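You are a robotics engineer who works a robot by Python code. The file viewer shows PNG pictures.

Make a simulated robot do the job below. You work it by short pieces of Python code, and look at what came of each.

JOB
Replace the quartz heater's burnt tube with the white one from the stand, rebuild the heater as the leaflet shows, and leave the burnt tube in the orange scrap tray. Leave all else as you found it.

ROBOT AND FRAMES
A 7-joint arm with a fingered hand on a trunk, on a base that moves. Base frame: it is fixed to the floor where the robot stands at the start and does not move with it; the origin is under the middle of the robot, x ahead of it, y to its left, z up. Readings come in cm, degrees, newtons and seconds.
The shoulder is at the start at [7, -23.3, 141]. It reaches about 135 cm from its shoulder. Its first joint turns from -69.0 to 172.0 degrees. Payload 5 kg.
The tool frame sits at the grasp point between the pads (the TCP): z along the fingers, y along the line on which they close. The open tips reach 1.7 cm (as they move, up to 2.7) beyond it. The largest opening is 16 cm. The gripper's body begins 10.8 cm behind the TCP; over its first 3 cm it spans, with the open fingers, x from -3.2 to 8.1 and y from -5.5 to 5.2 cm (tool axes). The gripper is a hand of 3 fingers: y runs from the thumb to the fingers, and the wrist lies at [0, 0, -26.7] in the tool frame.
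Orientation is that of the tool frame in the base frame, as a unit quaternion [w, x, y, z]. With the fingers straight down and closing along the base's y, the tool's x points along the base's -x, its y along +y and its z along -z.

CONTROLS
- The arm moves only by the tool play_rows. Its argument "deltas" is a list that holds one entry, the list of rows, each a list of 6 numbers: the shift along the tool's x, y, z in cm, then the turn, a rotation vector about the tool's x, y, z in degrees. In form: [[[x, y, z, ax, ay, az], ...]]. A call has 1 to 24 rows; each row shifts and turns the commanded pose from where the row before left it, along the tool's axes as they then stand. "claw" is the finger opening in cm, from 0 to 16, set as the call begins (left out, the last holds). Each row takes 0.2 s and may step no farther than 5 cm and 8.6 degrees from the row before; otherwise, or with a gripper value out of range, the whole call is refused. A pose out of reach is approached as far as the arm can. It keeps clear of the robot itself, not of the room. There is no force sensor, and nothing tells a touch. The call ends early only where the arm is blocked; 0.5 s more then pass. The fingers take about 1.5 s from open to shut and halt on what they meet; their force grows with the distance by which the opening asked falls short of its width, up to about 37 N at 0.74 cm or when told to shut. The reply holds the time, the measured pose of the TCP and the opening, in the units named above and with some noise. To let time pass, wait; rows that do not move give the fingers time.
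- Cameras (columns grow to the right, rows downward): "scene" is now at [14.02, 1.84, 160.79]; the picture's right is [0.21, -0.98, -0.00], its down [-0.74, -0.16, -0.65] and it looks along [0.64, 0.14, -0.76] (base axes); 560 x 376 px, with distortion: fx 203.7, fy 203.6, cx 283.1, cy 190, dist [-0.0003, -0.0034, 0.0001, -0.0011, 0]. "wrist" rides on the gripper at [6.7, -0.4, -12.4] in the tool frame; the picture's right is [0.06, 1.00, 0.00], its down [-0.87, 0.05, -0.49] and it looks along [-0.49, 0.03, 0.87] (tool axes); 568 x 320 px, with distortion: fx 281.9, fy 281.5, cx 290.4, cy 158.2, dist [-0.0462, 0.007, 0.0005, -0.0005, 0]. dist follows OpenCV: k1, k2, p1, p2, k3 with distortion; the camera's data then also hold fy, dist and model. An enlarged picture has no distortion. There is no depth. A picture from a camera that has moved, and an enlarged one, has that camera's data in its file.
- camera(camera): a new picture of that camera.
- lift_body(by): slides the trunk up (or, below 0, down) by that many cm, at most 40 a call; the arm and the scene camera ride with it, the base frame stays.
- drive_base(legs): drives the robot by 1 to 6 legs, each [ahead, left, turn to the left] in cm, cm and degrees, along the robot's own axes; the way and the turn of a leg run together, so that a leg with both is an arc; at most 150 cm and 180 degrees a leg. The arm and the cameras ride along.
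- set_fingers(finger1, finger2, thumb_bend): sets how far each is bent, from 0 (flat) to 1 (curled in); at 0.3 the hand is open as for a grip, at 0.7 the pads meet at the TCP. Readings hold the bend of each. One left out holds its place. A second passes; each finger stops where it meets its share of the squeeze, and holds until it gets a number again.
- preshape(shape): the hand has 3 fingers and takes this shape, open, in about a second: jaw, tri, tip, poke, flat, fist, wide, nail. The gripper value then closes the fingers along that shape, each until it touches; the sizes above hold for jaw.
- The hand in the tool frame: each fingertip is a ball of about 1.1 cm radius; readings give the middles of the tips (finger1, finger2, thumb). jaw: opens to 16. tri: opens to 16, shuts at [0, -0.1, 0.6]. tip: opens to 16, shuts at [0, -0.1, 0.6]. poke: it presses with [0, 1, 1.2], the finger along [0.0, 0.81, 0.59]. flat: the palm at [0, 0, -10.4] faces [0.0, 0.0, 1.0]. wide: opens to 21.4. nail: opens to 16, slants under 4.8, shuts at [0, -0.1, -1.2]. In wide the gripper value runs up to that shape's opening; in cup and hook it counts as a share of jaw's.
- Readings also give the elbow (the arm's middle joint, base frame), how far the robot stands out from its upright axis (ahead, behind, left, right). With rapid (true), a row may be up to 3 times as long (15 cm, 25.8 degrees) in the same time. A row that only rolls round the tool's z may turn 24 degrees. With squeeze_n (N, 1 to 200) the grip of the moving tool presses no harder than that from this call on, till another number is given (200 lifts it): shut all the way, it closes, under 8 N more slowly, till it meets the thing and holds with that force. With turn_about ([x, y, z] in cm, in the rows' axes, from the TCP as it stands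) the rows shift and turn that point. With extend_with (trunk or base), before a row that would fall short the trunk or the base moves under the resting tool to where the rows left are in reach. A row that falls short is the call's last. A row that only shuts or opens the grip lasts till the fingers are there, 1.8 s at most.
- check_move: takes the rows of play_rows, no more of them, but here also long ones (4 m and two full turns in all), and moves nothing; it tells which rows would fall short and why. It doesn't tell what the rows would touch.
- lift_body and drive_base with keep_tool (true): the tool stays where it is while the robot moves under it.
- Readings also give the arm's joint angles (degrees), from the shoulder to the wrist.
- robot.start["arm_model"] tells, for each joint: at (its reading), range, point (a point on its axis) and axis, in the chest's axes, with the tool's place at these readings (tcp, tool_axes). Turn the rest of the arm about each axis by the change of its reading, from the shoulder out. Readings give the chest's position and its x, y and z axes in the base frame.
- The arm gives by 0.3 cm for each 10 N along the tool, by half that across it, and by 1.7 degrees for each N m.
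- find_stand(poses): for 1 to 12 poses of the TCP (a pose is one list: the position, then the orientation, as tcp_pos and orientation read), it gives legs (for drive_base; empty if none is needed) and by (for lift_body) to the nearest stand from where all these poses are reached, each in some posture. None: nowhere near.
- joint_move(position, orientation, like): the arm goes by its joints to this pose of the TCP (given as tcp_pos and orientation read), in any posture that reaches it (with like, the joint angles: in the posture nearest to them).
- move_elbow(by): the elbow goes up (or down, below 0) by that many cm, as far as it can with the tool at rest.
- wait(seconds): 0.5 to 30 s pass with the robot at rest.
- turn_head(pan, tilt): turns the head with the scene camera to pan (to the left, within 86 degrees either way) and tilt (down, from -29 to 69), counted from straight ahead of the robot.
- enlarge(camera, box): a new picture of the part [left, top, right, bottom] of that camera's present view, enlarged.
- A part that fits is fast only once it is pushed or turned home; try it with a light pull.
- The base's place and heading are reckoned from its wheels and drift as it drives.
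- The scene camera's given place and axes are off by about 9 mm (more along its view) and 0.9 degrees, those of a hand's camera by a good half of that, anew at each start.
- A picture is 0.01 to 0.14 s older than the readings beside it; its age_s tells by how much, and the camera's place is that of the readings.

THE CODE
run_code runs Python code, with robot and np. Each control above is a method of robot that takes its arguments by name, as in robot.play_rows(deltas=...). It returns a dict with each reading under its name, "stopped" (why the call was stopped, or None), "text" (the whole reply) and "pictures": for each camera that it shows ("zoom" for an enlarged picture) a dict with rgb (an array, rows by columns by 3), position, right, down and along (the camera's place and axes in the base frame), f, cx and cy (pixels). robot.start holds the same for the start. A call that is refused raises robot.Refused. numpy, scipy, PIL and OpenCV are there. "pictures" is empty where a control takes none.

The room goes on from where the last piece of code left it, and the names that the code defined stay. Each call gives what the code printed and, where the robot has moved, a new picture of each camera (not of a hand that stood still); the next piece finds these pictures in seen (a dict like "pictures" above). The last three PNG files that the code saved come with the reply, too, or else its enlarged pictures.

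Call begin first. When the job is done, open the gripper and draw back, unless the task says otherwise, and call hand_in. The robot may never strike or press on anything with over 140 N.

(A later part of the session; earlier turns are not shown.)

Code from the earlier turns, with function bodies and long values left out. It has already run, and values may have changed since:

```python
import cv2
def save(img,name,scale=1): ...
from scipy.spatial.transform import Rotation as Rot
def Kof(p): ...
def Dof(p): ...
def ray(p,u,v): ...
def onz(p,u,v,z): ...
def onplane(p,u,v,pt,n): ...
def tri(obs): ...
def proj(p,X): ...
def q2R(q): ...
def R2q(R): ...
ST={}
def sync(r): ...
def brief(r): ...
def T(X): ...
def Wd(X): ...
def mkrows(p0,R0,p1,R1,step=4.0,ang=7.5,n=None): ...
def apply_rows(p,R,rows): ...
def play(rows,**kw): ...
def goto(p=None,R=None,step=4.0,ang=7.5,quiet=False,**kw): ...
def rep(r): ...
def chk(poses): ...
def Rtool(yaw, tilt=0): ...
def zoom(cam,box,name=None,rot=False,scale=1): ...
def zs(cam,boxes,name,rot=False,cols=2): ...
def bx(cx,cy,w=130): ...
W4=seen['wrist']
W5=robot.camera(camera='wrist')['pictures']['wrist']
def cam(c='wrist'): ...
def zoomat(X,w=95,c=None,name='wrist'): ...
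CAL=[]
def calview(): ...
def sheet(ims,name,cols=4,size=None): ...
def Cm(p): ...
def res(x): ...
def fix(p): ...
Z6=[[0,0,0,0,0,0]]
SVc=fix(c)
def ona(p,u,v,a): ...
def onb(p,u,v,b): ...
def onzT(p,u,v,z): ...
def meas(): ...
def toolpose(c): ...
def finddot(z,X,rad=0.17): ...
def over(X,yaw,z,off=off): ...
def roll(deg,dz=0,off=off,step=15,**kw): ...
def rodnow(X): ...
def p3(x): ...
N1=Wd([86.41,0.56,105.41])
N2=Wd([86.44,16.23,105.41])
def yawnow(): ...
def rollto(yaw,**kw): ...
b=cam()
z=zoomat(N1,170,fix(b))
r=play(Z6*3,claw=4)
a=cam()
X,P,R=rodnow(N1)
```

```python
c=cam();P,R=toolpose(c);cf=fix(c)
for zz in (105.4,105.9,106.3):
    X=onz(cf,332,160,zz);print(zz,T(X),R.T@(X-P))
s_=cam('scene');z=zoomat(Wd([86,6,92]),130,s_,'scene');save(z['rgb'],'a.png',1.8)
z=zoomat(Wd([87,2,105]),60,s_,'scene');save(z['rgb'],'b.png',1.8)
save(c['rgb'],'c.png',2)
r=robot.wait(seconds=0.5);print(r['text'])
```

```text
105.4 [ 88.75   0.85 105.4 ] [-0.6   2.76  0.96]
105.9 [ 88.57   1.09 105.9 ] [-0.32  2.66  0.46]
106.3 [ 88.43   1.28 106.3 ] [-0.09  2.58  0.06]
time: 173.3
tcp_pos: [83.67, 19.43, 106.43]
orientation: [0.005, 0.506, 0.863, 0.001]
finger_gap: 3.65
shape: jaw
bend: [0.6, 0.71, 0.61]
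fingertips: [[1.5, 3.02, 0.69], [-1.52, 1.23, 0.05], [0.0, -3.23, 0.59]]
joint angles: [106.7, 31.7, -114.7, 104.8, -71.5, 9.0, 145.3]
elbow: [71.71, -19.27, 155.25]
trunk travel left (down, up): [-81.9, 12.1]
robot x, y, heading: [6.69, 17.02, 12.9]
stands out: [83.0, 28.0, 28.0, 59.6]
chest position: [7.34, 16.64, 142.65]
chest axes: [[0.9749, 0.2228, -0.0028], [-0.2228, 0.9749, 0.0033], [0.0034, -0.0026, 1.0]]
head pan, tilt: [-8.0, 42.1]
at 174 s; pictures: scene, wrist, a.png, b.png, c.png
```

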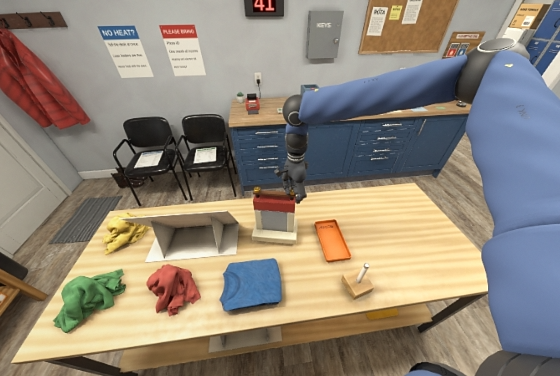

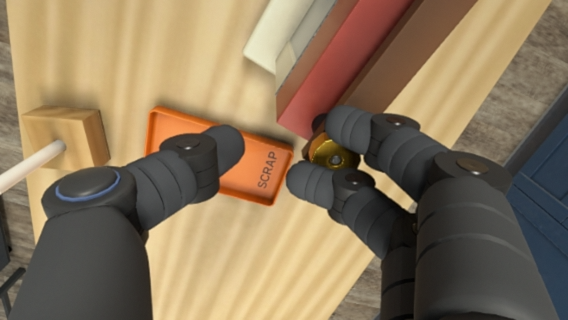

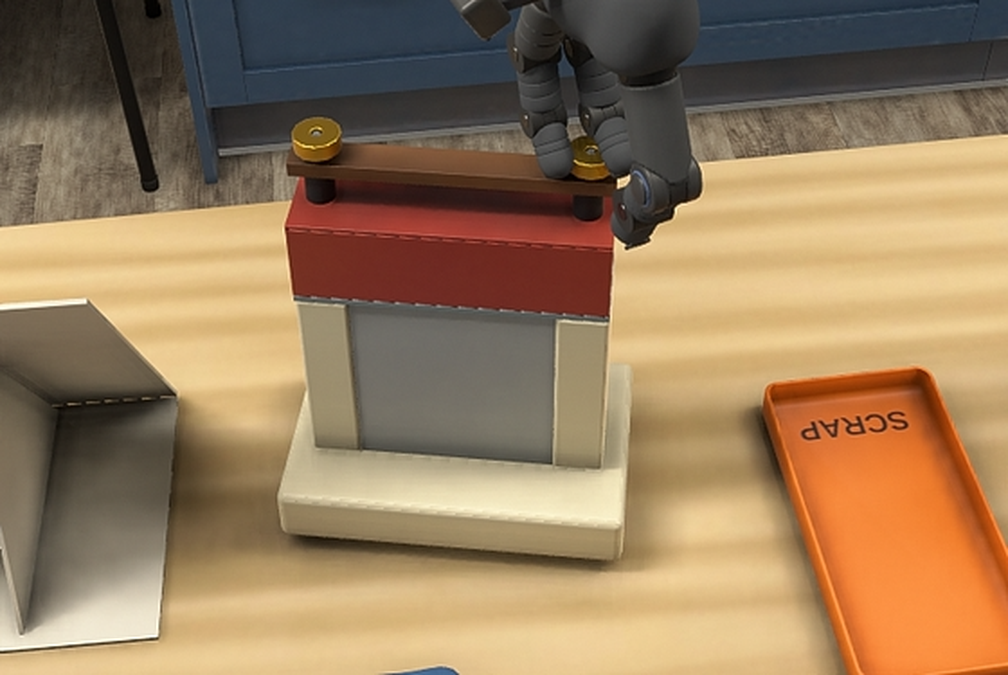

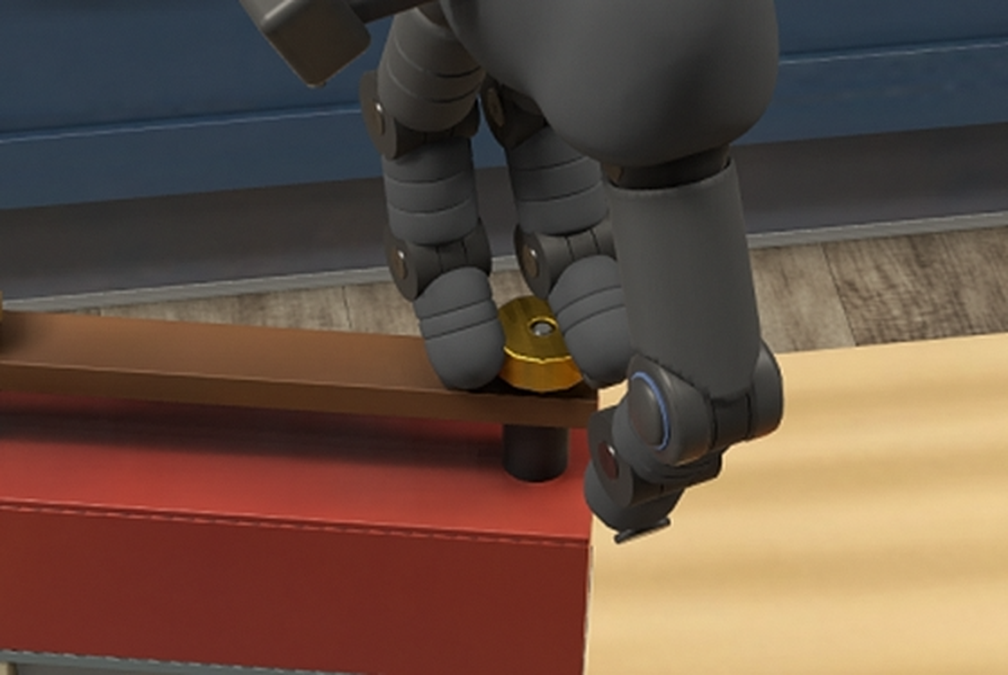

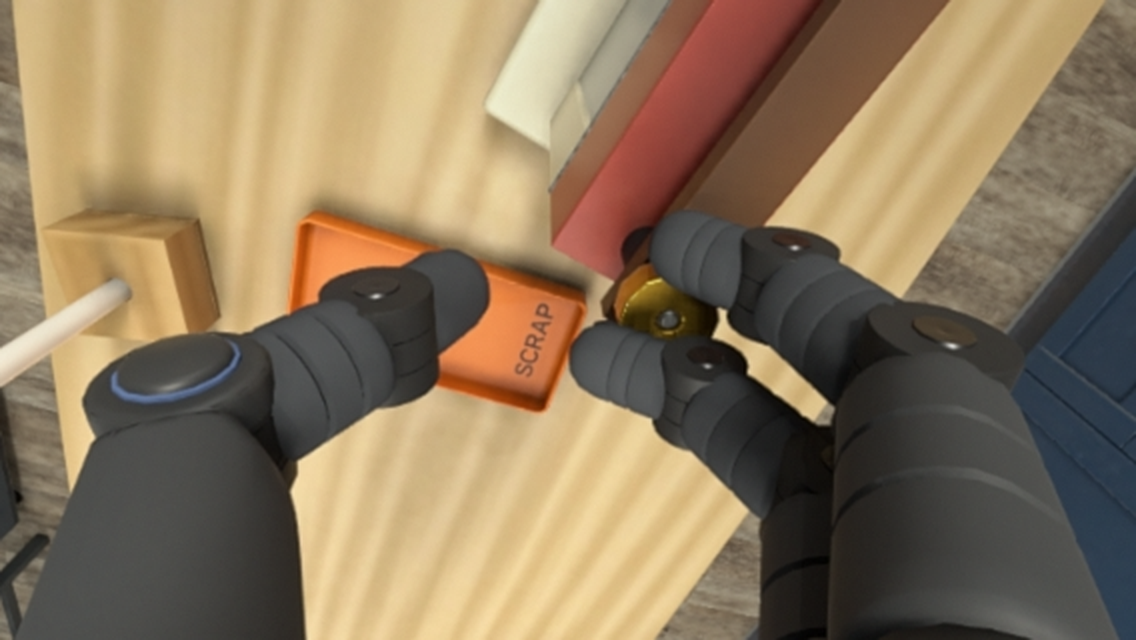

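```python
goto(ST['p']+Wd([-2.0,-0.3,1.0]),step=0.25)
a=cam();sa=zoomat(Wd([86,6,92]),130,None,'scene')
goto(ST['p']+Wd([0,0,4]),step=0.3)
robot.wait(seconds=1)
sb=zoomat(Wd([86,6,92]),130,None,'scene')
sheet([sa['rgb'],sb['rgb']],'a.png',2);save(a['rgb'],'b.png')
```

```text
t 179.8 tcpT [ 83.88   0.32 106.7 ] errT [-0.34  0.11 -0.1 ] errR [-0.17  0.16 -0.11] gap 4.1 j [106.9, 32.9, -114.0, 107.6, -72.3, 9.1, 148.2] elbT [ 65.2  -36.08 155.41]
t 182.9 tcpT [ 84.13   0.11 110.84] errT [-0.09 -0.1   0.04] errR [-0.    0.   -0.27] gap 3.85 j [111.8, 32.6, -116.3, 108.4, -71.0, 12.6, 149.1] elbT [ 63.65 -35.45 159.74]
at 184 s; pictures: scene, wrist, a.png, b.png
```

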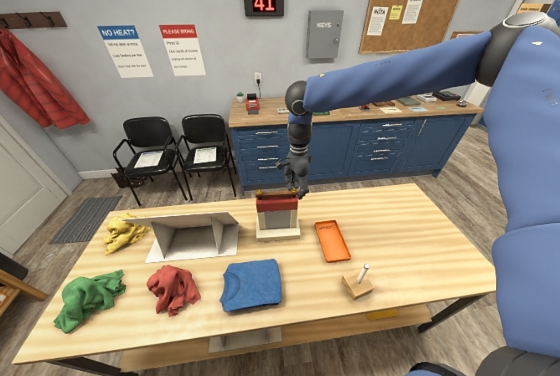

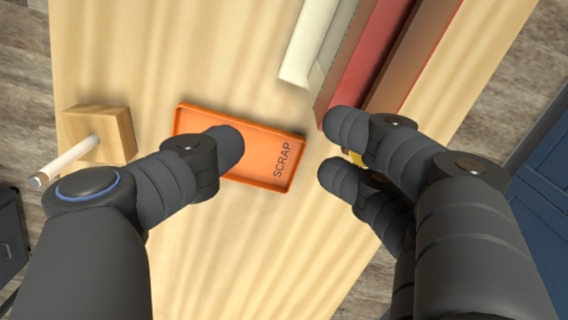

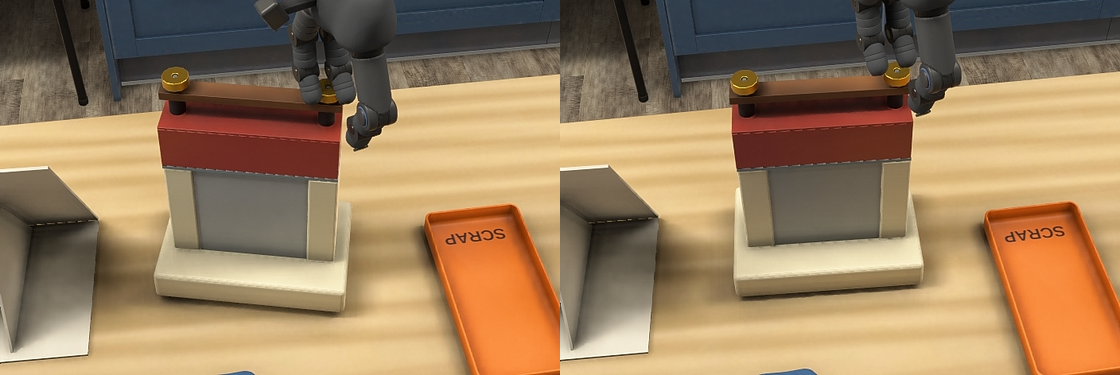

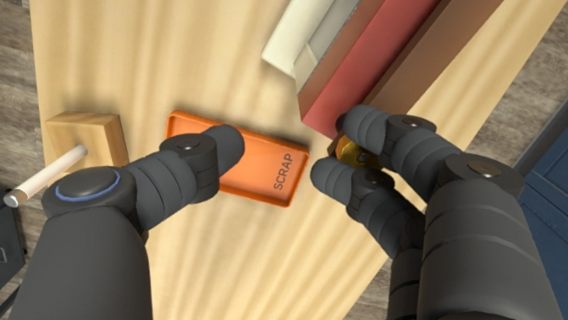

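```python
goto(Wd([86,0,116]),Rtool(-180),claw=12,squeeze_n=200);goto(Wd([87,0,116]),Rtool(-90))
robot.wait(seconds=1)
c=cam();cf=fix(c);save(c['rgb'],'a.png',2)
sb=zoomat(Wd([86,6,92]),130,None,'scene');save(sb['rgb'],'b.png',1.6)
```

```text
t 186.4 tcpT [ 85.95   0.03 116.  ] errT [-0.05  0.03  0.  ] errR [-0.19  0.37 -0.23] gap 11.9 j [119.8, 29.9, -122.3, 106.1, -67.6, 20.0, 73.1] elbT [ 62.38 -33.57 166.11]
t 189.2 tcpT [ 87.02  -0.17 116.14] errT [ 0.02 -0.17  0.14] errR [ 0. -0.  0.] gap 11.9 j [121.5, 28.6, -125.4, 105.2, -64.6, 21.1, -17.0] elbT [ 62.01 -32.34 167.25]
at 190 s; pictures: scene, wrist, a.png, b.png
```

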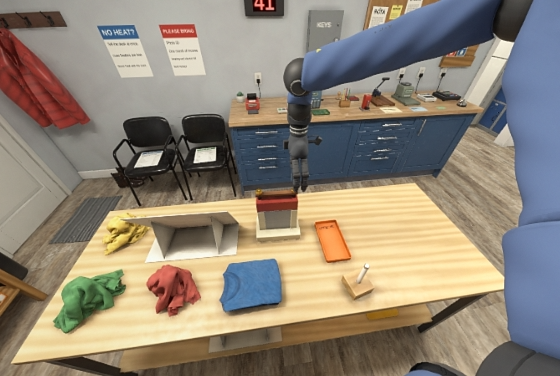

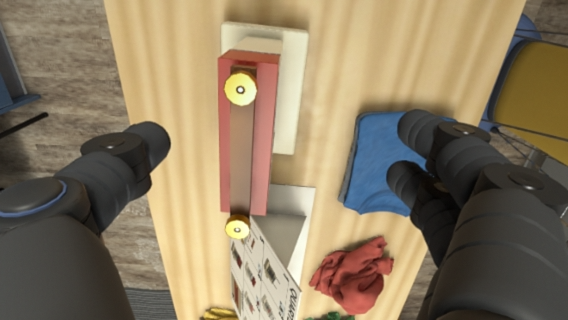

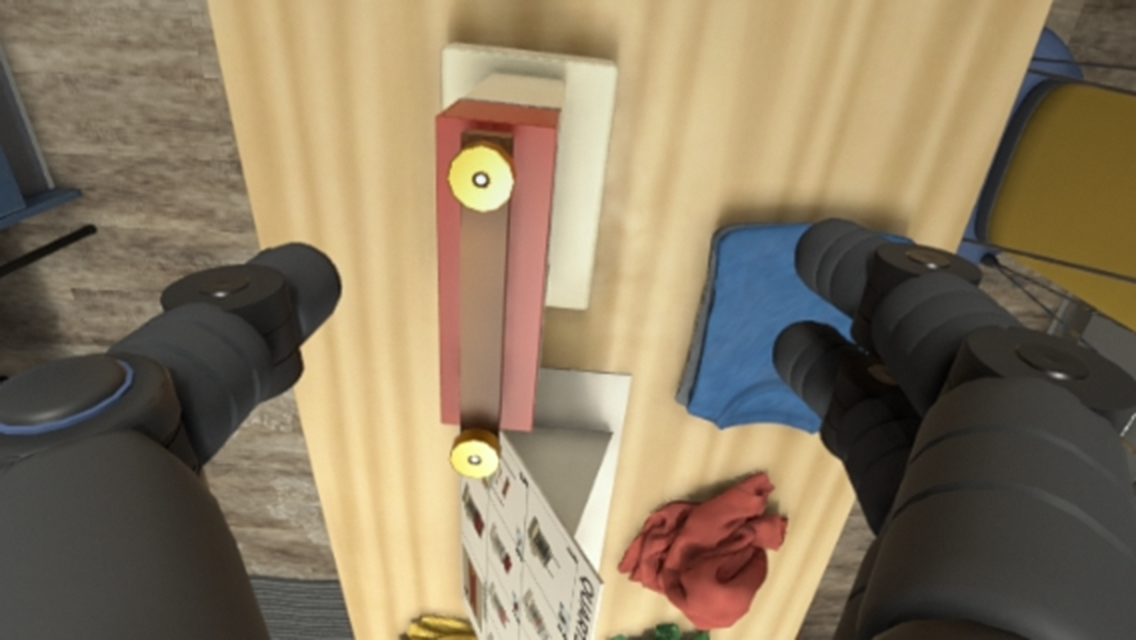

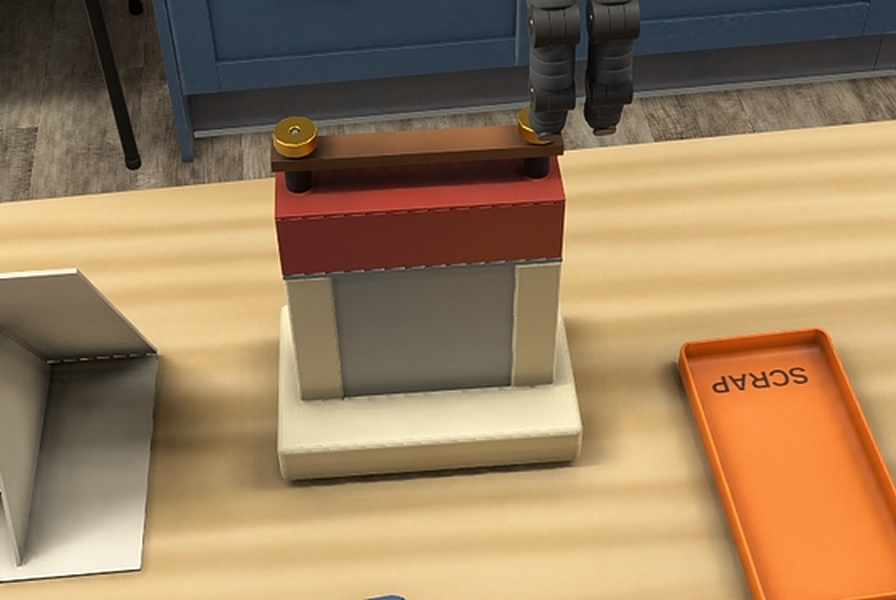

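```python
N1o,N2o=N1.copy(),N2.copy()
g1=onz(cf,240.5,89.5,105.41);g2=onz(cf,237,229.5,105.41);print(T(g1),T(g2))
for uv in [(222,22),(308,31),(293,154)]: print('base top',onzT(cf,*uv,81.65))
c0=fix(CAL[0]['c'])
for uv in [(239,48),(319,52),(307,165),(241,163)]: print('old base top',onzT(c0,*uv,81.65))
def trim(g=0.3):
    P,R=toolpose(cam())
    ST['p']=ST['p']+g*(P-ST['p']);ST['R']=Rot.from_rotvec(g*Rot.from_matrix(R@ST['R'].T).as_rotvec()).as_matrix()@ST['R']
def truecam(z,c):
    # replace the noisy reading in a picture by the commanded pose
    P,R=toolpose(c);dR=ST['R']@R.T;q=dict(z)
    q['position']=ST['p']+dR@(z['position']-P)
    for k in ('right','down','along'): q[k]=dR@z[k]
    return q
obs=[[],[]]
for p,yaw in [([90,3,112],-90),([90,5,112],-135),([90,8,112],-180),([90,11,112],-225),([90,8,112],-180),([90,5,112],-135),([90,3,112],-90),([90,5,112],-45),([90,8,112],0)]:
    goto(Wd(p),Rtool(yaw),quiet=True,claw=16);robot.wait(seconds=0.7);c=cam()
    for j,g in enumerate((g1,g2)):
        z=zoomat(g,95,fix(c))
        if z:
            z=fix(z);d=finddot(z,g)
            if d: obs[j].append((z,*d))
for o in obs: X,e=tri(o);print(len(o),T(X),e)
```

```text
[ 90.75  -0.43 105.41] [ 91.63  15.24 105.41]
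base top [97.18 -3.92 81.65]
base top [84.05 -3.33 81.65]
base top [85.07 18.27 81.65]
old base top [92.88 -2.89 81.65]
old base top [79.64 -3.03 81.65]
old base top [79.72 18.9  81.65]
old base top [93.1  19.22 81.65]
9 [ 90.75  -0.42 105.38] [0.08 0.03 0.04 0.05 0.07 0.13 0.04 0.13 0.07]
9 [ 91.57  15.24 105.41] [0.08 0.04 0.04 0.06 0.14 0.11 0.04 0.15 0.09]
at 212 s; pictures: scene, wrist, 330_zoom.png, 334_zoom.png, 335_zoom.png
```

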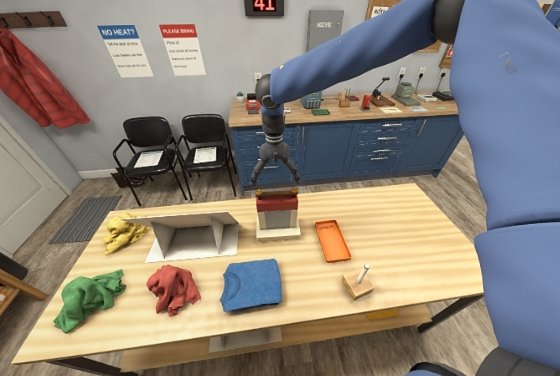

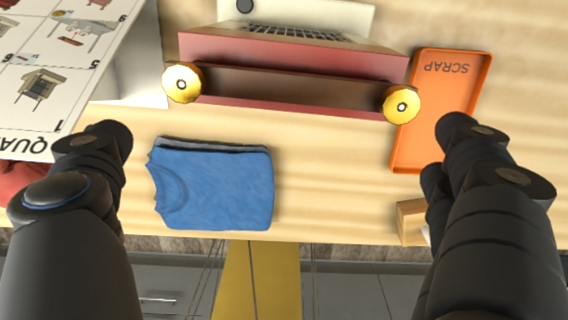

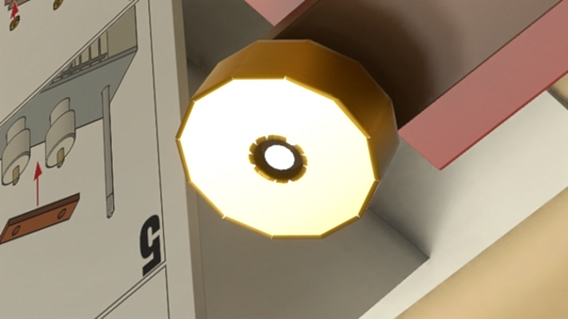

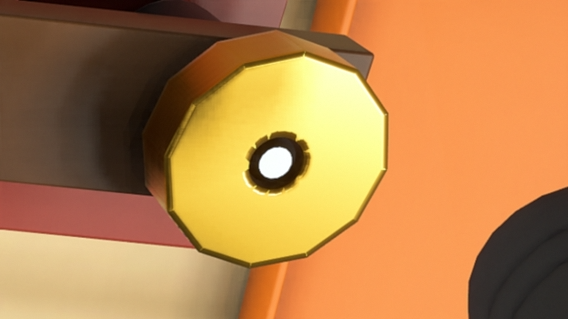

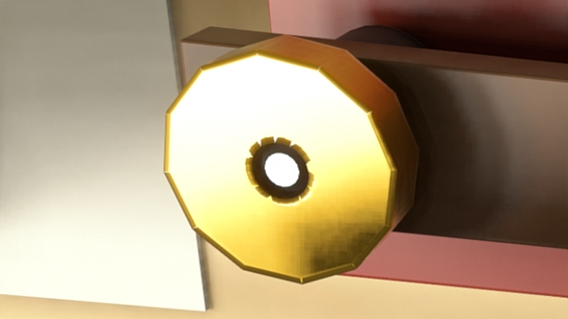

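```python
N1=tri(obs[0])[0];N2=tri(obs[1])[0];N1[2]=N2[2]=105.40
goto(Wd([85,-10,115]),Rtool(-45),quiet=True);goto(Wd([85,-45,100]),Rtool(-90))
def circ3(z,X,rad,col=(0,255,0),im=None):
    im=z['rgb'].copy() if im is None else im
    d=X-z['position'];L=np.linalg.norm(d);d=d/L;e1=np.cross(d,[0.3,0.5,0.1]);e1/=np.linalg.norm(e1);e2=np.cross(d,e1)
    rr=rad*L/np.sqrt(L*L-rad*rad);t=np.linspace(0,2*np.pi,60)[:,None]
    for u,v in proj(z,X+rr*(np.cos(t)*e1+np.sin(t)*e2)): cv2.circle(im,(int(round(u)),int(round(v))),1,col,-1)
    return im
ims=[];TIPS=[]
for g in (16,2.4):
    play(Z6*3,claw=g);ts=np.mean([robot.wait(seconds=0.5)['fingertips'] for i in range(3)],0);print(ts)
    c=cam();P,R=toolpose(c)
    for t in ts:
        z=fix(zoomat(P+R@t,95,fix(c)));TIPS.append((c,z,t));ims.append(circ3(z,P+R@t,1.1))
sheet([ims[i] for i in (0,3,1,4,2,5)],'a.png',2)
```

```text
t 216.8 tcpT [ 84.84 -44.95 100.14] errT [-0.16  0.05  0.14] errR [-0.16  0.02  0.07] gap 15.97 j [110.7, 61.7, -129.0, 91.2, -69.2, 8.9, -62.2] elbT [ 45.52 -56.19 151.29]
[[ 1.44  9.04  0.68]
 [-1.53  9.12  0.57]
 [-0.03 -9.2   0.57]]
[[ 1.49  2.15  0.61]
 [-1.53  2.23  0.62]
 [ 0.07 -2.36  0.54]]
at 224 s; pictures: scene, wrist, a.png
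```

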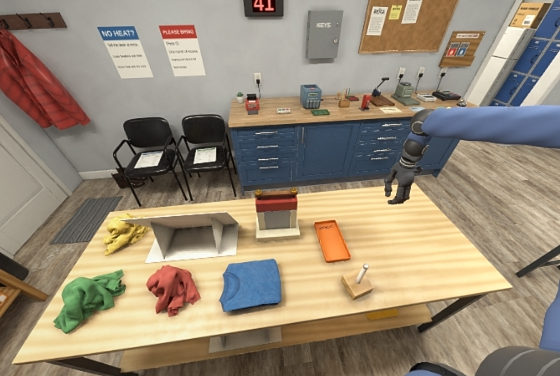

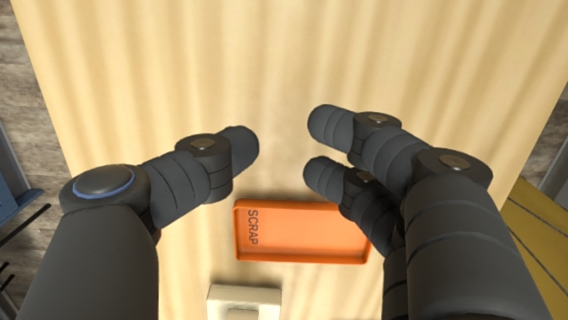

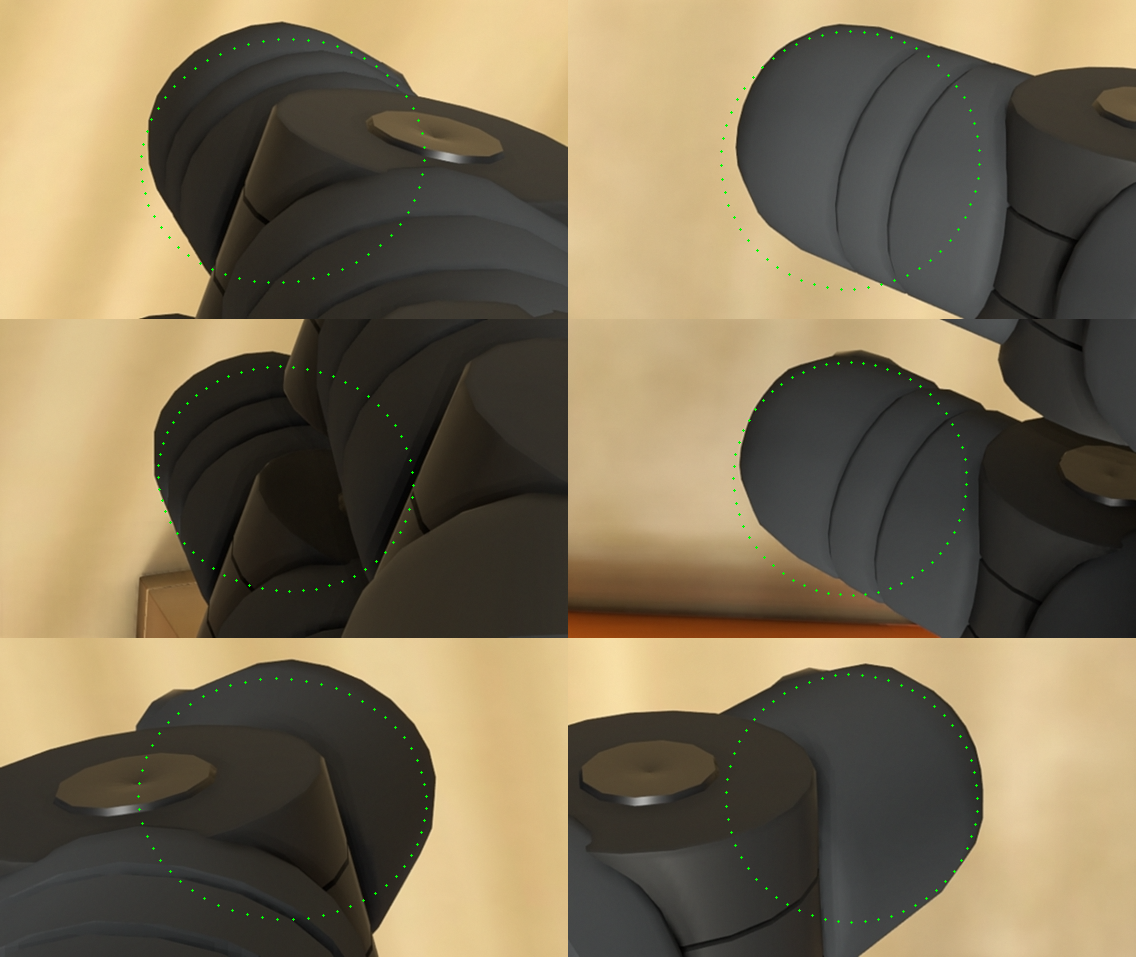

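```python
M=(N1+N2)/2;d=T(N2-N1);hy=-np.degrees(np.arctan2(d[0],d[1]));print(T(M),hy)
goto(Wd([88,-15,114]),Rtool(-90+hy),claw=9,quiet=True)
goto([M[0],M[1],114],quiet=True)
goto([M[0],M[1],104],step=2,quiet=True);robot.wait(seconds=0.5);a=cam()
goto([M[0],M[1],98.6],step=1.5)
r=play(Z6*2,claw=6.4);print(r['fingertips'],r['finger_gap'])
b=cam();sb=zoomat(Wd([90,7,98]),100,None,'scene')
sheet([a['rgb'],b['rgb']],'a.png',2);save(sb['rgb'],'b.png')
```

```text
[ 91.16   7.41 105.4 ] -3.0052733358081936
t 230.8 tcpT [90.94  7.3  98.7 ] errT [-0.22 -0.11  0.1 ] errR [-0.09 -0.07 -0.09] gap 9.09 j [101.9, 22.1, -118.8, 93.7, -65.2, 9.2, -15.9] elbT [ 70.32 -26.29 152.37]
[[1.41, 4.27, 0.66], [-1.46, 4.3, 0.6], [0.08, -4.4, 0.51]] 6.45
at 233 s; pictures: scene, wrist, a.png, b.png
```

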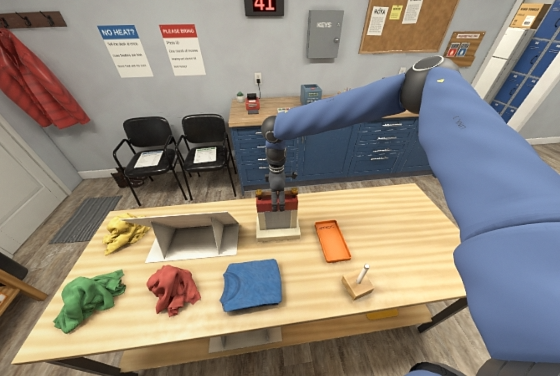

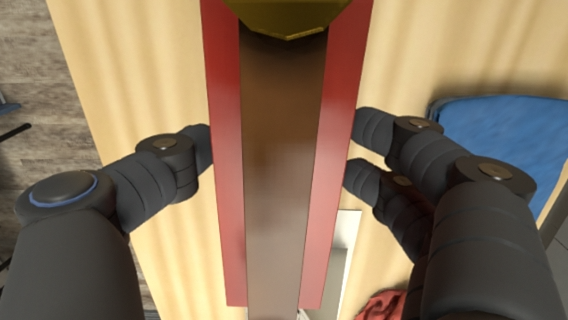

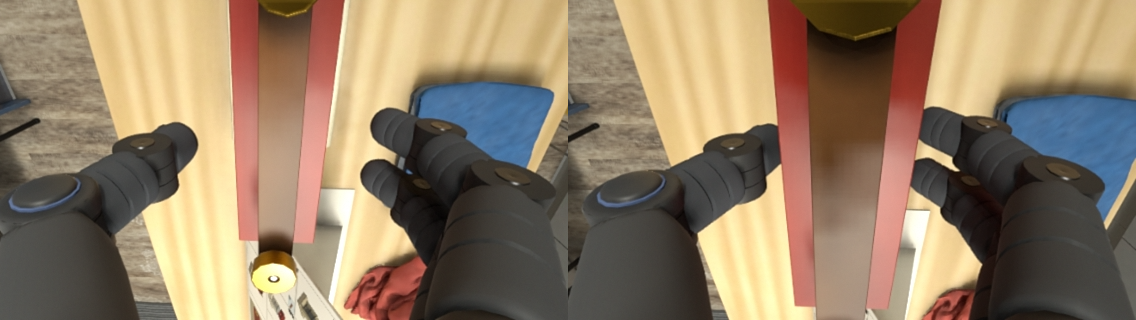

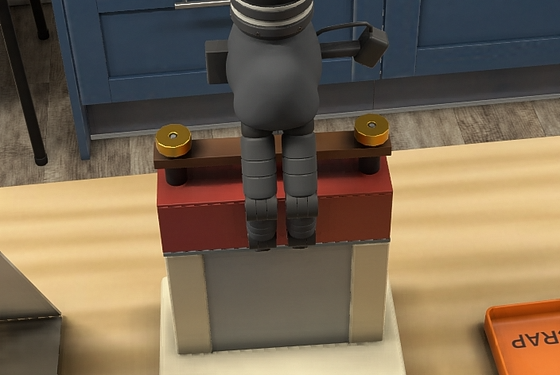

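```python
for g in (5.8,5.4,5.0):
    r=play(Z6*3,claw=g);print(g,r['fingertips'],r['finger_gap'],T(np.array(r['tcp_pos'])-ST['p']))
a=cam()
r=goto(ST['p']+[0,0,1.0],step=0.25);print(r['fingertips'])
b=cam();sb=zoomat(Wd([90,7,90]),120,None,'scene')
sheet([a['rgb'],b['rgb']],'a.png',2);save(sb['rgb'],'b.png')
```

```text
5.8 [[1.5, 4.02, 0.67], [-1.48, 4.0, 0.68], [0.07, -4.07, 0.49]] 5.74 [-0.2  -0.04  0.21]
5.4 [[1.55, 3.85, 0.55], [-1.57, 3.76, 0.58], [-0.1, -4.05, 0.51]] 5.49 [-0.18 -0.05  0.19]
5.0 [[1.51, 3.57, 0.63], [-1.45, 3.62, 0.57], [-0.03, -3.73, 0.57]] 5.35 [-0.12 -0.1   0.16]
t 238.0 tcpT [91.08  7.16 99.37] errT [-0.09 -0.25 -0.23] errR [ 0.   -0.    0.07] gap 5.24 j [102.3, 22.2, -118.5, 93.9, -65.6, 9.5, -15.9] elbT [ 70.05 -26.24 152.58]
[[1.51, 3.66, 0.66], [-1.47, 3.73, 0.67], [-0.03, -3.73, 0.57]]
at 238 s; pictures: scene, wrist, a.png, b.png
```

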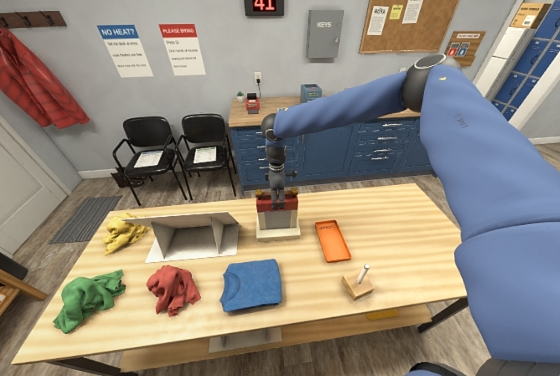

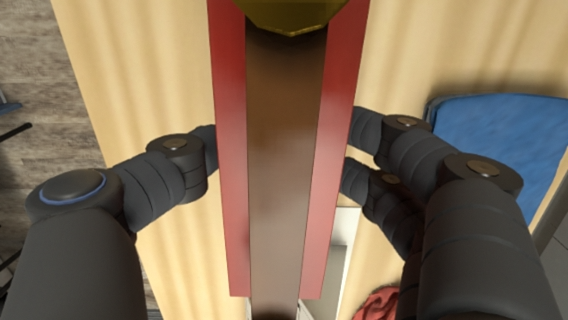

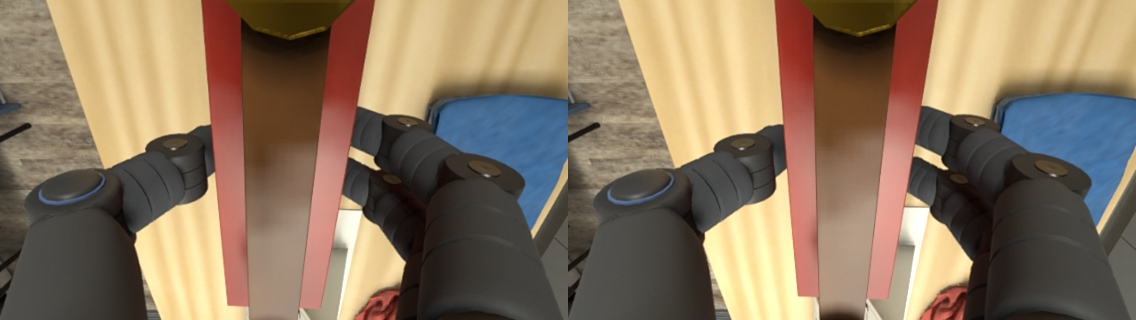

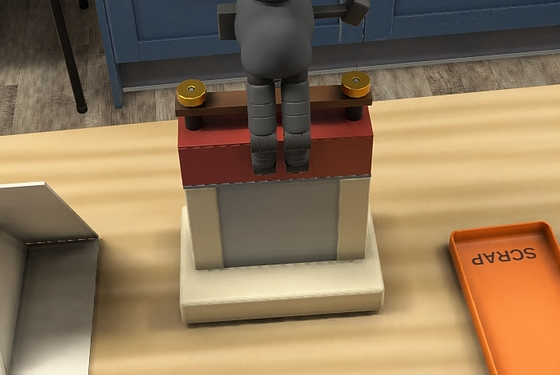

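```python
goto(ST['p']+[0,0,-1.0],step=0.25)
r=play(Z6*4,claw=4.2);print(r['fingertips'],r['finger_gap'],T(np.array(r['tcp_pos'])-ST['p']))
a=cam();sa=zoomat(Wd([90,7,90]),120,None,'scene')
r=goto(ST['p']+[0,0,1.3],step=0.25);print(r['fingertips'])
b=cam();sb=zoomat(Wd([90,7,90]),120,None,'scene')
sheet([a['rgb'],b['rgb']],'a.png',2);sheet([sa['rgb'],sb['rgb']],'b.png',2)
```

```text
t 239.1 tcpT [91.19  7.21 99.31] errT [ 0.03 -0.19  0.71] errR [ 0.   -0.   -0.09] gap 5.29 j [102.0, 22.1, -118.5, 93.4, -65.5, 9.4, -16.2] elbT [ 70.13 -25.93 152.31]
[[1.52, 3.58, 0.6], [-1.57, 3.5, 0.58], [-0.01, -3.65, 0.39]] 5.24 [-0.  -0.1  0.5]
t 241.4 tcpT [91.01  7.23 99.29] errT [-0.15 -0.17 -0.61] errR [ 0.09  0.07 -0.09] gap 5.23 j [102.2, 22.3, -118.3, 94.1, -65.8, 9.2, -15.8] elbT [ 69.71 -26.36 152.68]
[[1.52, 3.58, 0.6], [-1.57, 3.5, 0.58], [-0.03, -3.83, 0.41]]
at 241 s; pictures: scene, wrist, a.png, b.png
```

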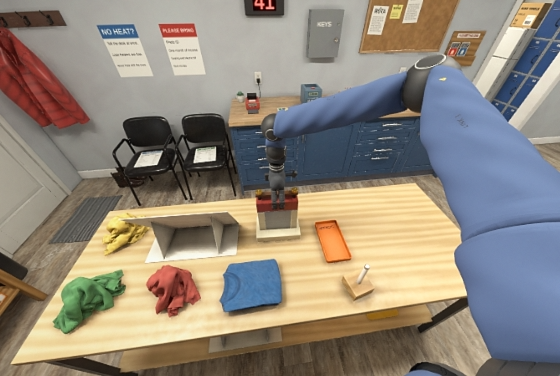

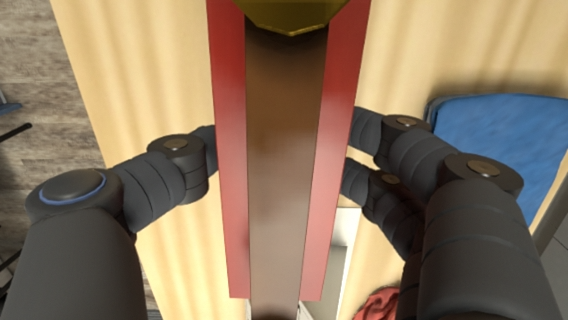

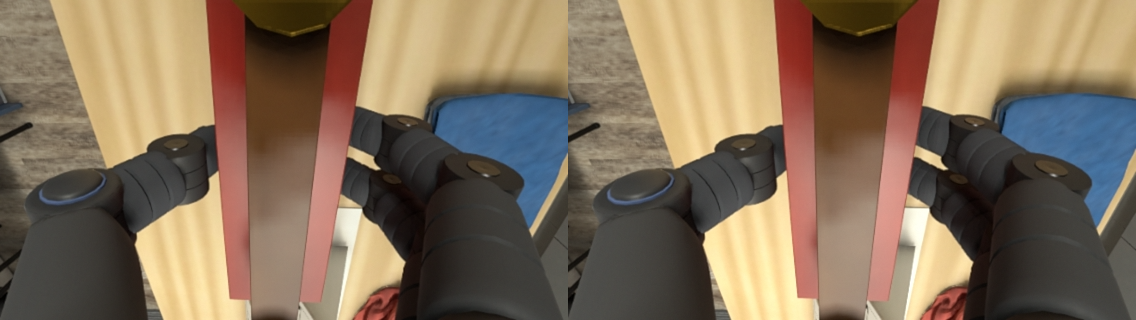

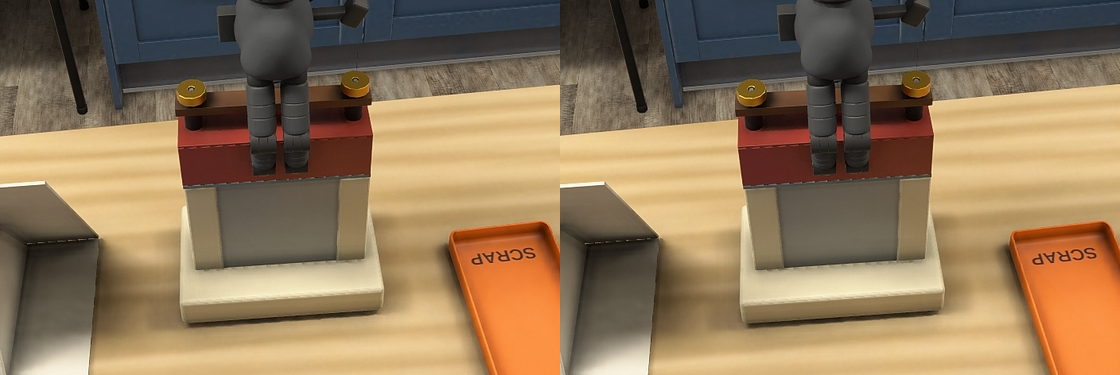

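```python
for i in range(3):
    r=goto(ST['p']+[0,0,0.3],step=0.15)
b=cam();sb=zoomat(Wd([90,7,90]),120,None,'scene')
sheet([a['rgb'],b['rgb']],'a.png',2);sheet([sa['rgb'],sb['rgb']],'b.png',2)
```

```text
t 242.0 tcpT [91.    7.12 99.27] errT [-0.17 -0.28 -0.93] errR [-0.14  0.18 -0.09] gap 5.18 j [102.2, 22.3, -118.2, 94.2, -65.9, 9.2, -15.7] elbT [ 69.71 -26.36 152.68]
t 242.8 tcpT [90.97  7.27 99.92] errT [-0.2  -0.13 -0.58] errR [ 0.02  0.16 -0.09] gap 4.96 j [102.5, 22.4, -118.0, 94.1, -66.1, 9.6, -15.8] elbT [ 69.89 -26.12 152.47]
t 243.7 tcpT [ 91.04   7.41 100.08] errT [-0.12  0.   -0.72] errR [ 0.09  0.07 -0.09] gap 4.96 j [102.7, 22.4, -117.9, 94.2, -66.3, 9.7, -15.8] elbT [ 69.69 -26.54 153.02]
at 244 s; pictures: scene, wrist, a.png, b.png
```

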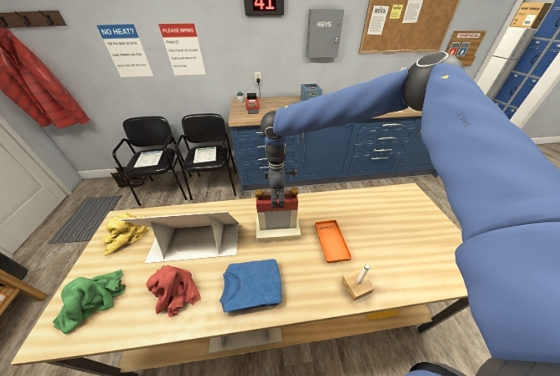

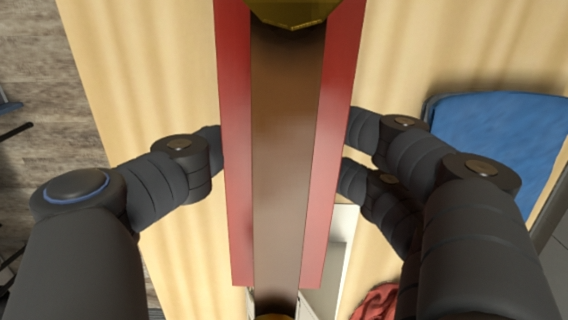

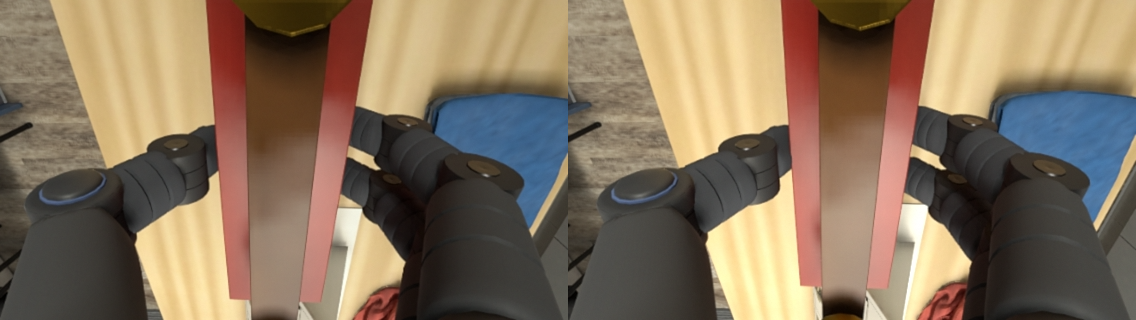

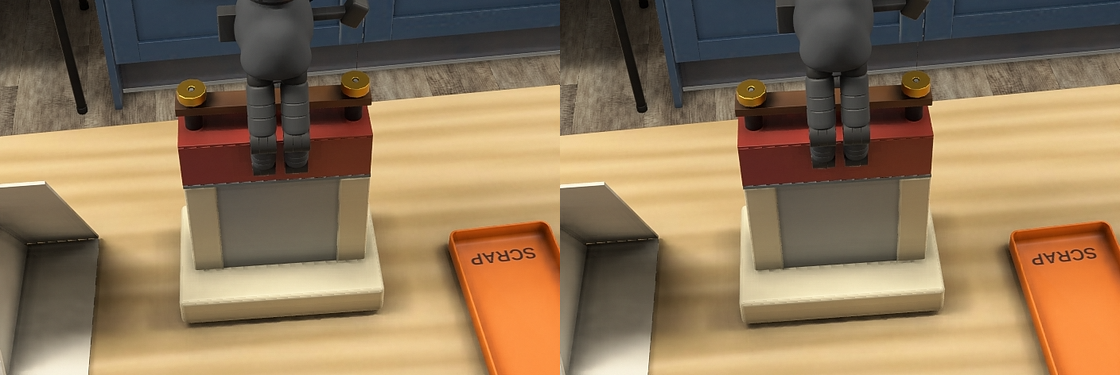

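```python
goto(ST['p']+[0,0,-0.7],step=0.25)
play(Z6*3,claw=9)
goto(ST['p']+[0,0,14],step=2.5)
def findrods(views,claw=None):
    global N1,N2
    obs=[[],[]]
    for p,yaw in views:
        goto(p,Rtool(yaw),quiet=True,**({} if claw is None else dict(claw=claw)));robot.wait(seconds=0.6);c=cam()
        for j,g in enumerate((N1,N2)):
            z=zoomat(g,95,fix(c))
            if z:
                z=fix(z);d=finddot(z,g)
                if d: obs[j].append(onz(z,*d,105.40))
    for o in obs: print(len(o),T(np.mean(o,0)),np.std(o,0))
    N1,N2=np.mean(obs[0],0),np.mean(obs[1],0)
findrods([(Wd([91,3,113]),-90),(Wd([91,2,113]),-90)],claw=14)
chk([(Wd([100,8,116]),Rtool(-45)),(Wd([106,8,112]),Rtool(0,-8)),(Wd([104,8,79.5]),Rtool(0,-8)),(Wd([95,8,79.5]),Rtool(0,-8))])
```

```text
t 244.5 tcpT [ 91.06   7.42 100.03] errT [-0.1   0.01 -0.07] errR [ 0.09  0.07 -0.09] gap 4.96 j [102.4, 22.3, -117.9, 93.8, -66.3, 9.7, -16.0] elbT [ 69.66 -26.26 153.  ]
t 248.0 tcpT [ 91.19   7.47 114.23] errT [0.02 0.06 0.13] errR [ 0.07 -0.09 -0.09] gap 8.94 j [111.7, 23.2, -114.6, 95.6, -72.5, 17.9, -15.9] elbT [ 67.25 -26.94 160.83]
2 [ 90.77  -0.38 105.4 ] [0.02 0.02 0.  ]
2 [ 91.59  15.3  105.4 ] [0.   0.11 0.  ]
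7 every row is in reach
fingertips at the last pose, as now bent (base frame): [[93.9, 21.1, 78.7], [91.0, 20.5, 79.2], [88.9, 36.6, 79.1]]
at 251 s; pictures: scene, wrist, 400_zoom.png, 404_zoom.png, 405_zoom.png
```

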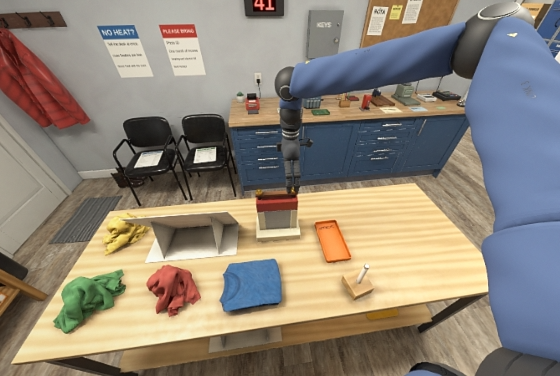

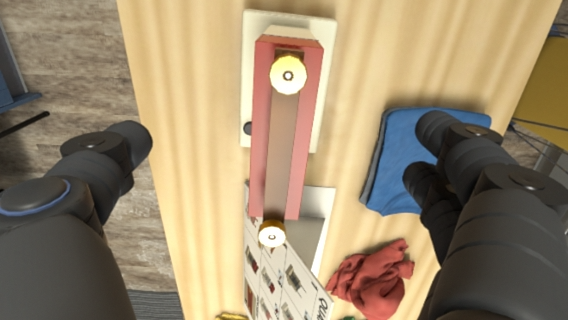

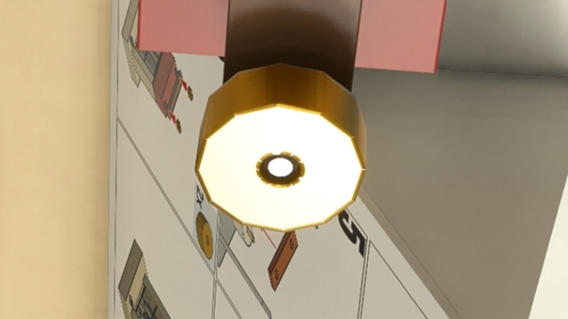

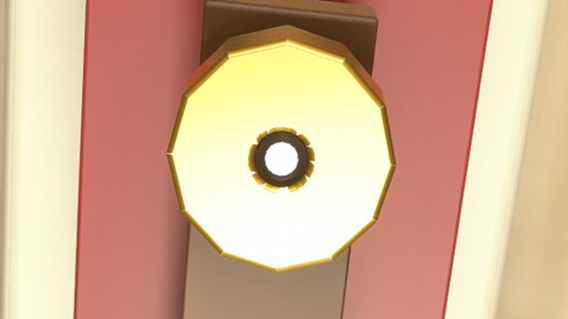

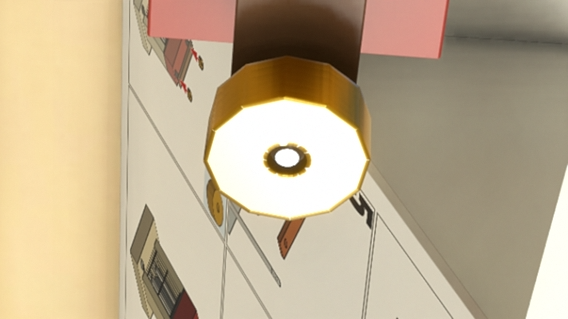

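```python
goto(Wd([100,8,116]),Rtool(-45),quiet=True);goto(Wd([106,8,112]),Rtool(0,-8),quiet=True)
goto(Wd([106,8,95]),Rtool(0,-8));robot.wait(seconds=0.6);F1=fix(cam())
goto(Wd([106,8,86]),Rtool(0,-8));robot.wait(seconds=0.6);F2=fix(cam())
save(F1['rgb'],'a.png',2);save(F2['rgb'],'b.png',2)
```

```text
t 257.6 tcpT [106.17   8.11  95.1 ] errT [0.17 0.11 0.1 ] errR [-0.03 -0.03  0.03] gap 13.96 j [96.2, 5.1, -129.4, 52.8, -66.5, 33.3, -129.9] elbT [ 73.59 -10.32 147.09]
t 259.8 tcpT [106.05   7.99  85.99] errT [ 0.05 -0.01 -0.01] errR [-0.14 -0.02  0.04] gap 13.96 j [88.5, 3.4, -128.5, 45.8, -65.0, 30.1, -132.8] elbT [ 73.66  -8.66 139.8 ]
at 260 s; pictures: scene, wrist, a.png, b.png
```

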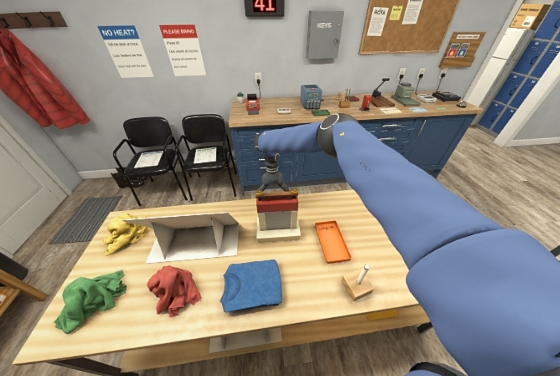

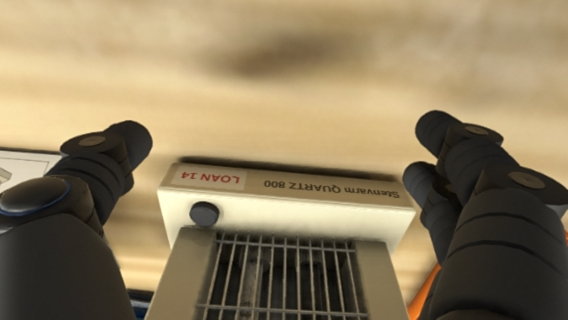

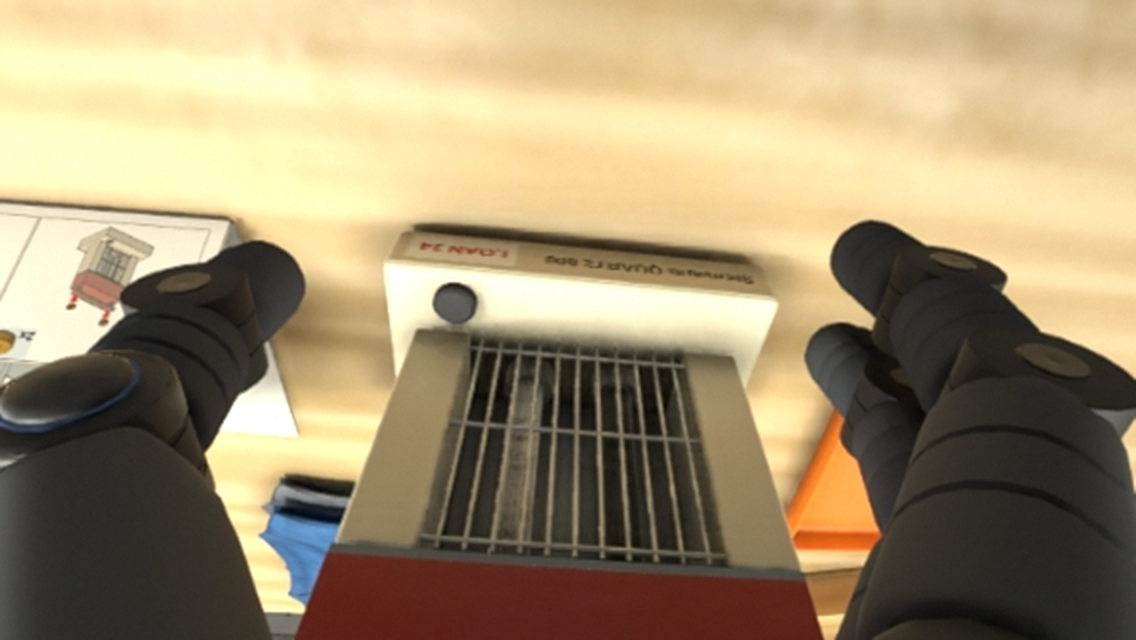

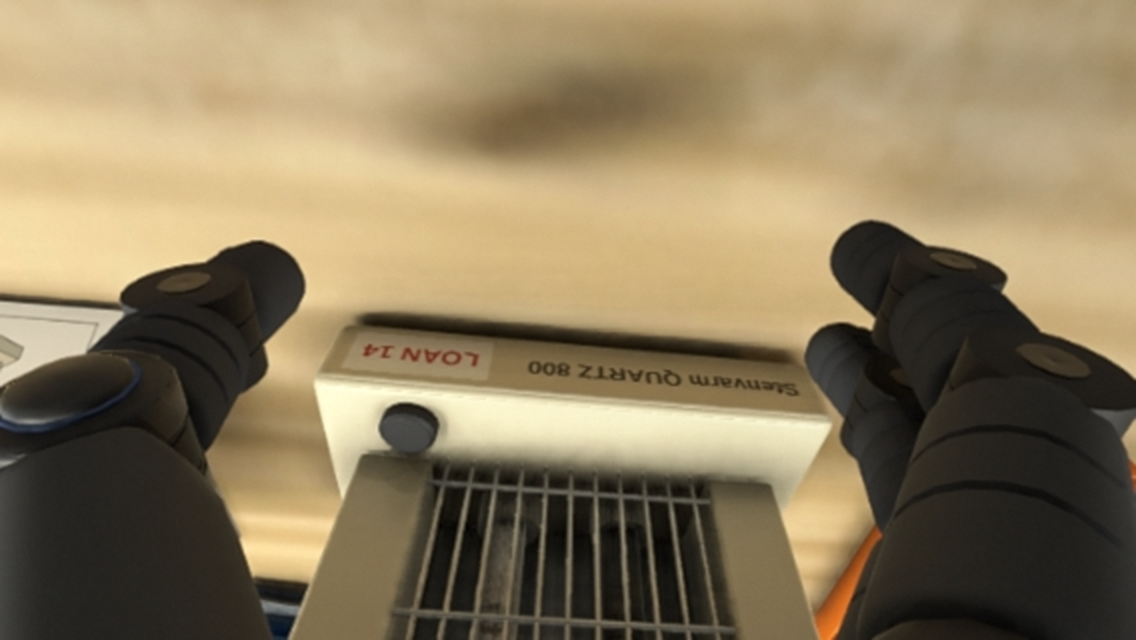

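```python
for n,u,v in [('top L',(384,263),(314,379)),('top R',(778,301),(832,422)),('bot L',(403,232),(345,326)),('bot R',(760,265),(803,364)),('shadow L',(415,226),(360,315)),('knob',(454,303),(408,430))]:
    X,e=tri([(F1,u[0]/2-.25,u[1]/2-.25),(F2,v[0]/2-.25,v[1]/2-.25)]);print(n,T(X),e)
print('leaflet corner',T(tri([(F1,298/2,436/2),(fix(W5),153,224),(SVc,873/2,0)])[0]), T(tri([(F1,298/2,436/2),(fix(W5),153,224),(fix(W4),180,173)])[0]))
print('leaflet hinge',T(tri([(F1,235/2,219/2),(fix(W5),131,138),(SVc,777/2,177/2)])[0]))
```

```text
top L [98.4  18.04 81.  ] [0.03 0.03]
top R [97.13 -3.82 80.78] [0.04 0.04]
bot L [98.41 17.93 77.53] [0.05 0.05]
bot R [97.21 -3.66 77.1 ] [0.06 0.06]
shadow L [98.43 17.46 76.73] [0.1 0.1]
knob [96.59 14.24 81.85] [0.02 0.02]
leaflet corner [79.87 28.3  77.77] [80.13 28.42 78.02]
leaflet hinge [98.42 27.98 77.29]
at 260 s; pictures: none, as the robot has not moved
```

```python
goto(Wd([103,9.8,84]),Rtool(0,-10),claw=1)
goto(Wd([102,9.8,79.8]),step=1)
a=cam()
goto(Wd([98,9.8,79.8]),step=0.3)
b=cam();sb=zoomat(Wd([90,7,95]),140,None,'scene')
sheet([a['rgb'],b['rgb']],'a.png',2);save(sb['rgb'],'b.png')
```

```text
t 261.9 tcpT [102.82   9.68  84.14] errT [-0.18 -0.12  0.14] errR [-0.15 -0.05  0.06] gap 5.67 j [87.7, 3.7, -127.3, 49.2, -65.3, 28.7, -130.4] elbT [ 73.87  -8.79 138.97]
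t 263.6 tcpT [101.84   9.56  79.75] errT [-0.16 -0.24 -0.05] errR [-0.15 -0.05  0.06] gap 0.98 j [84.8, 3.4, -127.9, 48.1, -63.3, 27.5, -130.2] elbT [ 73.63  -8.28 136.16]
t 266.8 tcpT [98.45  9.58 80.08] errT [ 0.45 -0.22  0.28] errR [ 0.   -0.99  0.39] gap 0.97 j [86.4, 8.0, -125.0, 59.4, -62.1, 21.1, -125.1] elbT [ 73.31 -12.69 137.79]
at 267 s; pictures: scene, wrist, a.png, b.png
```

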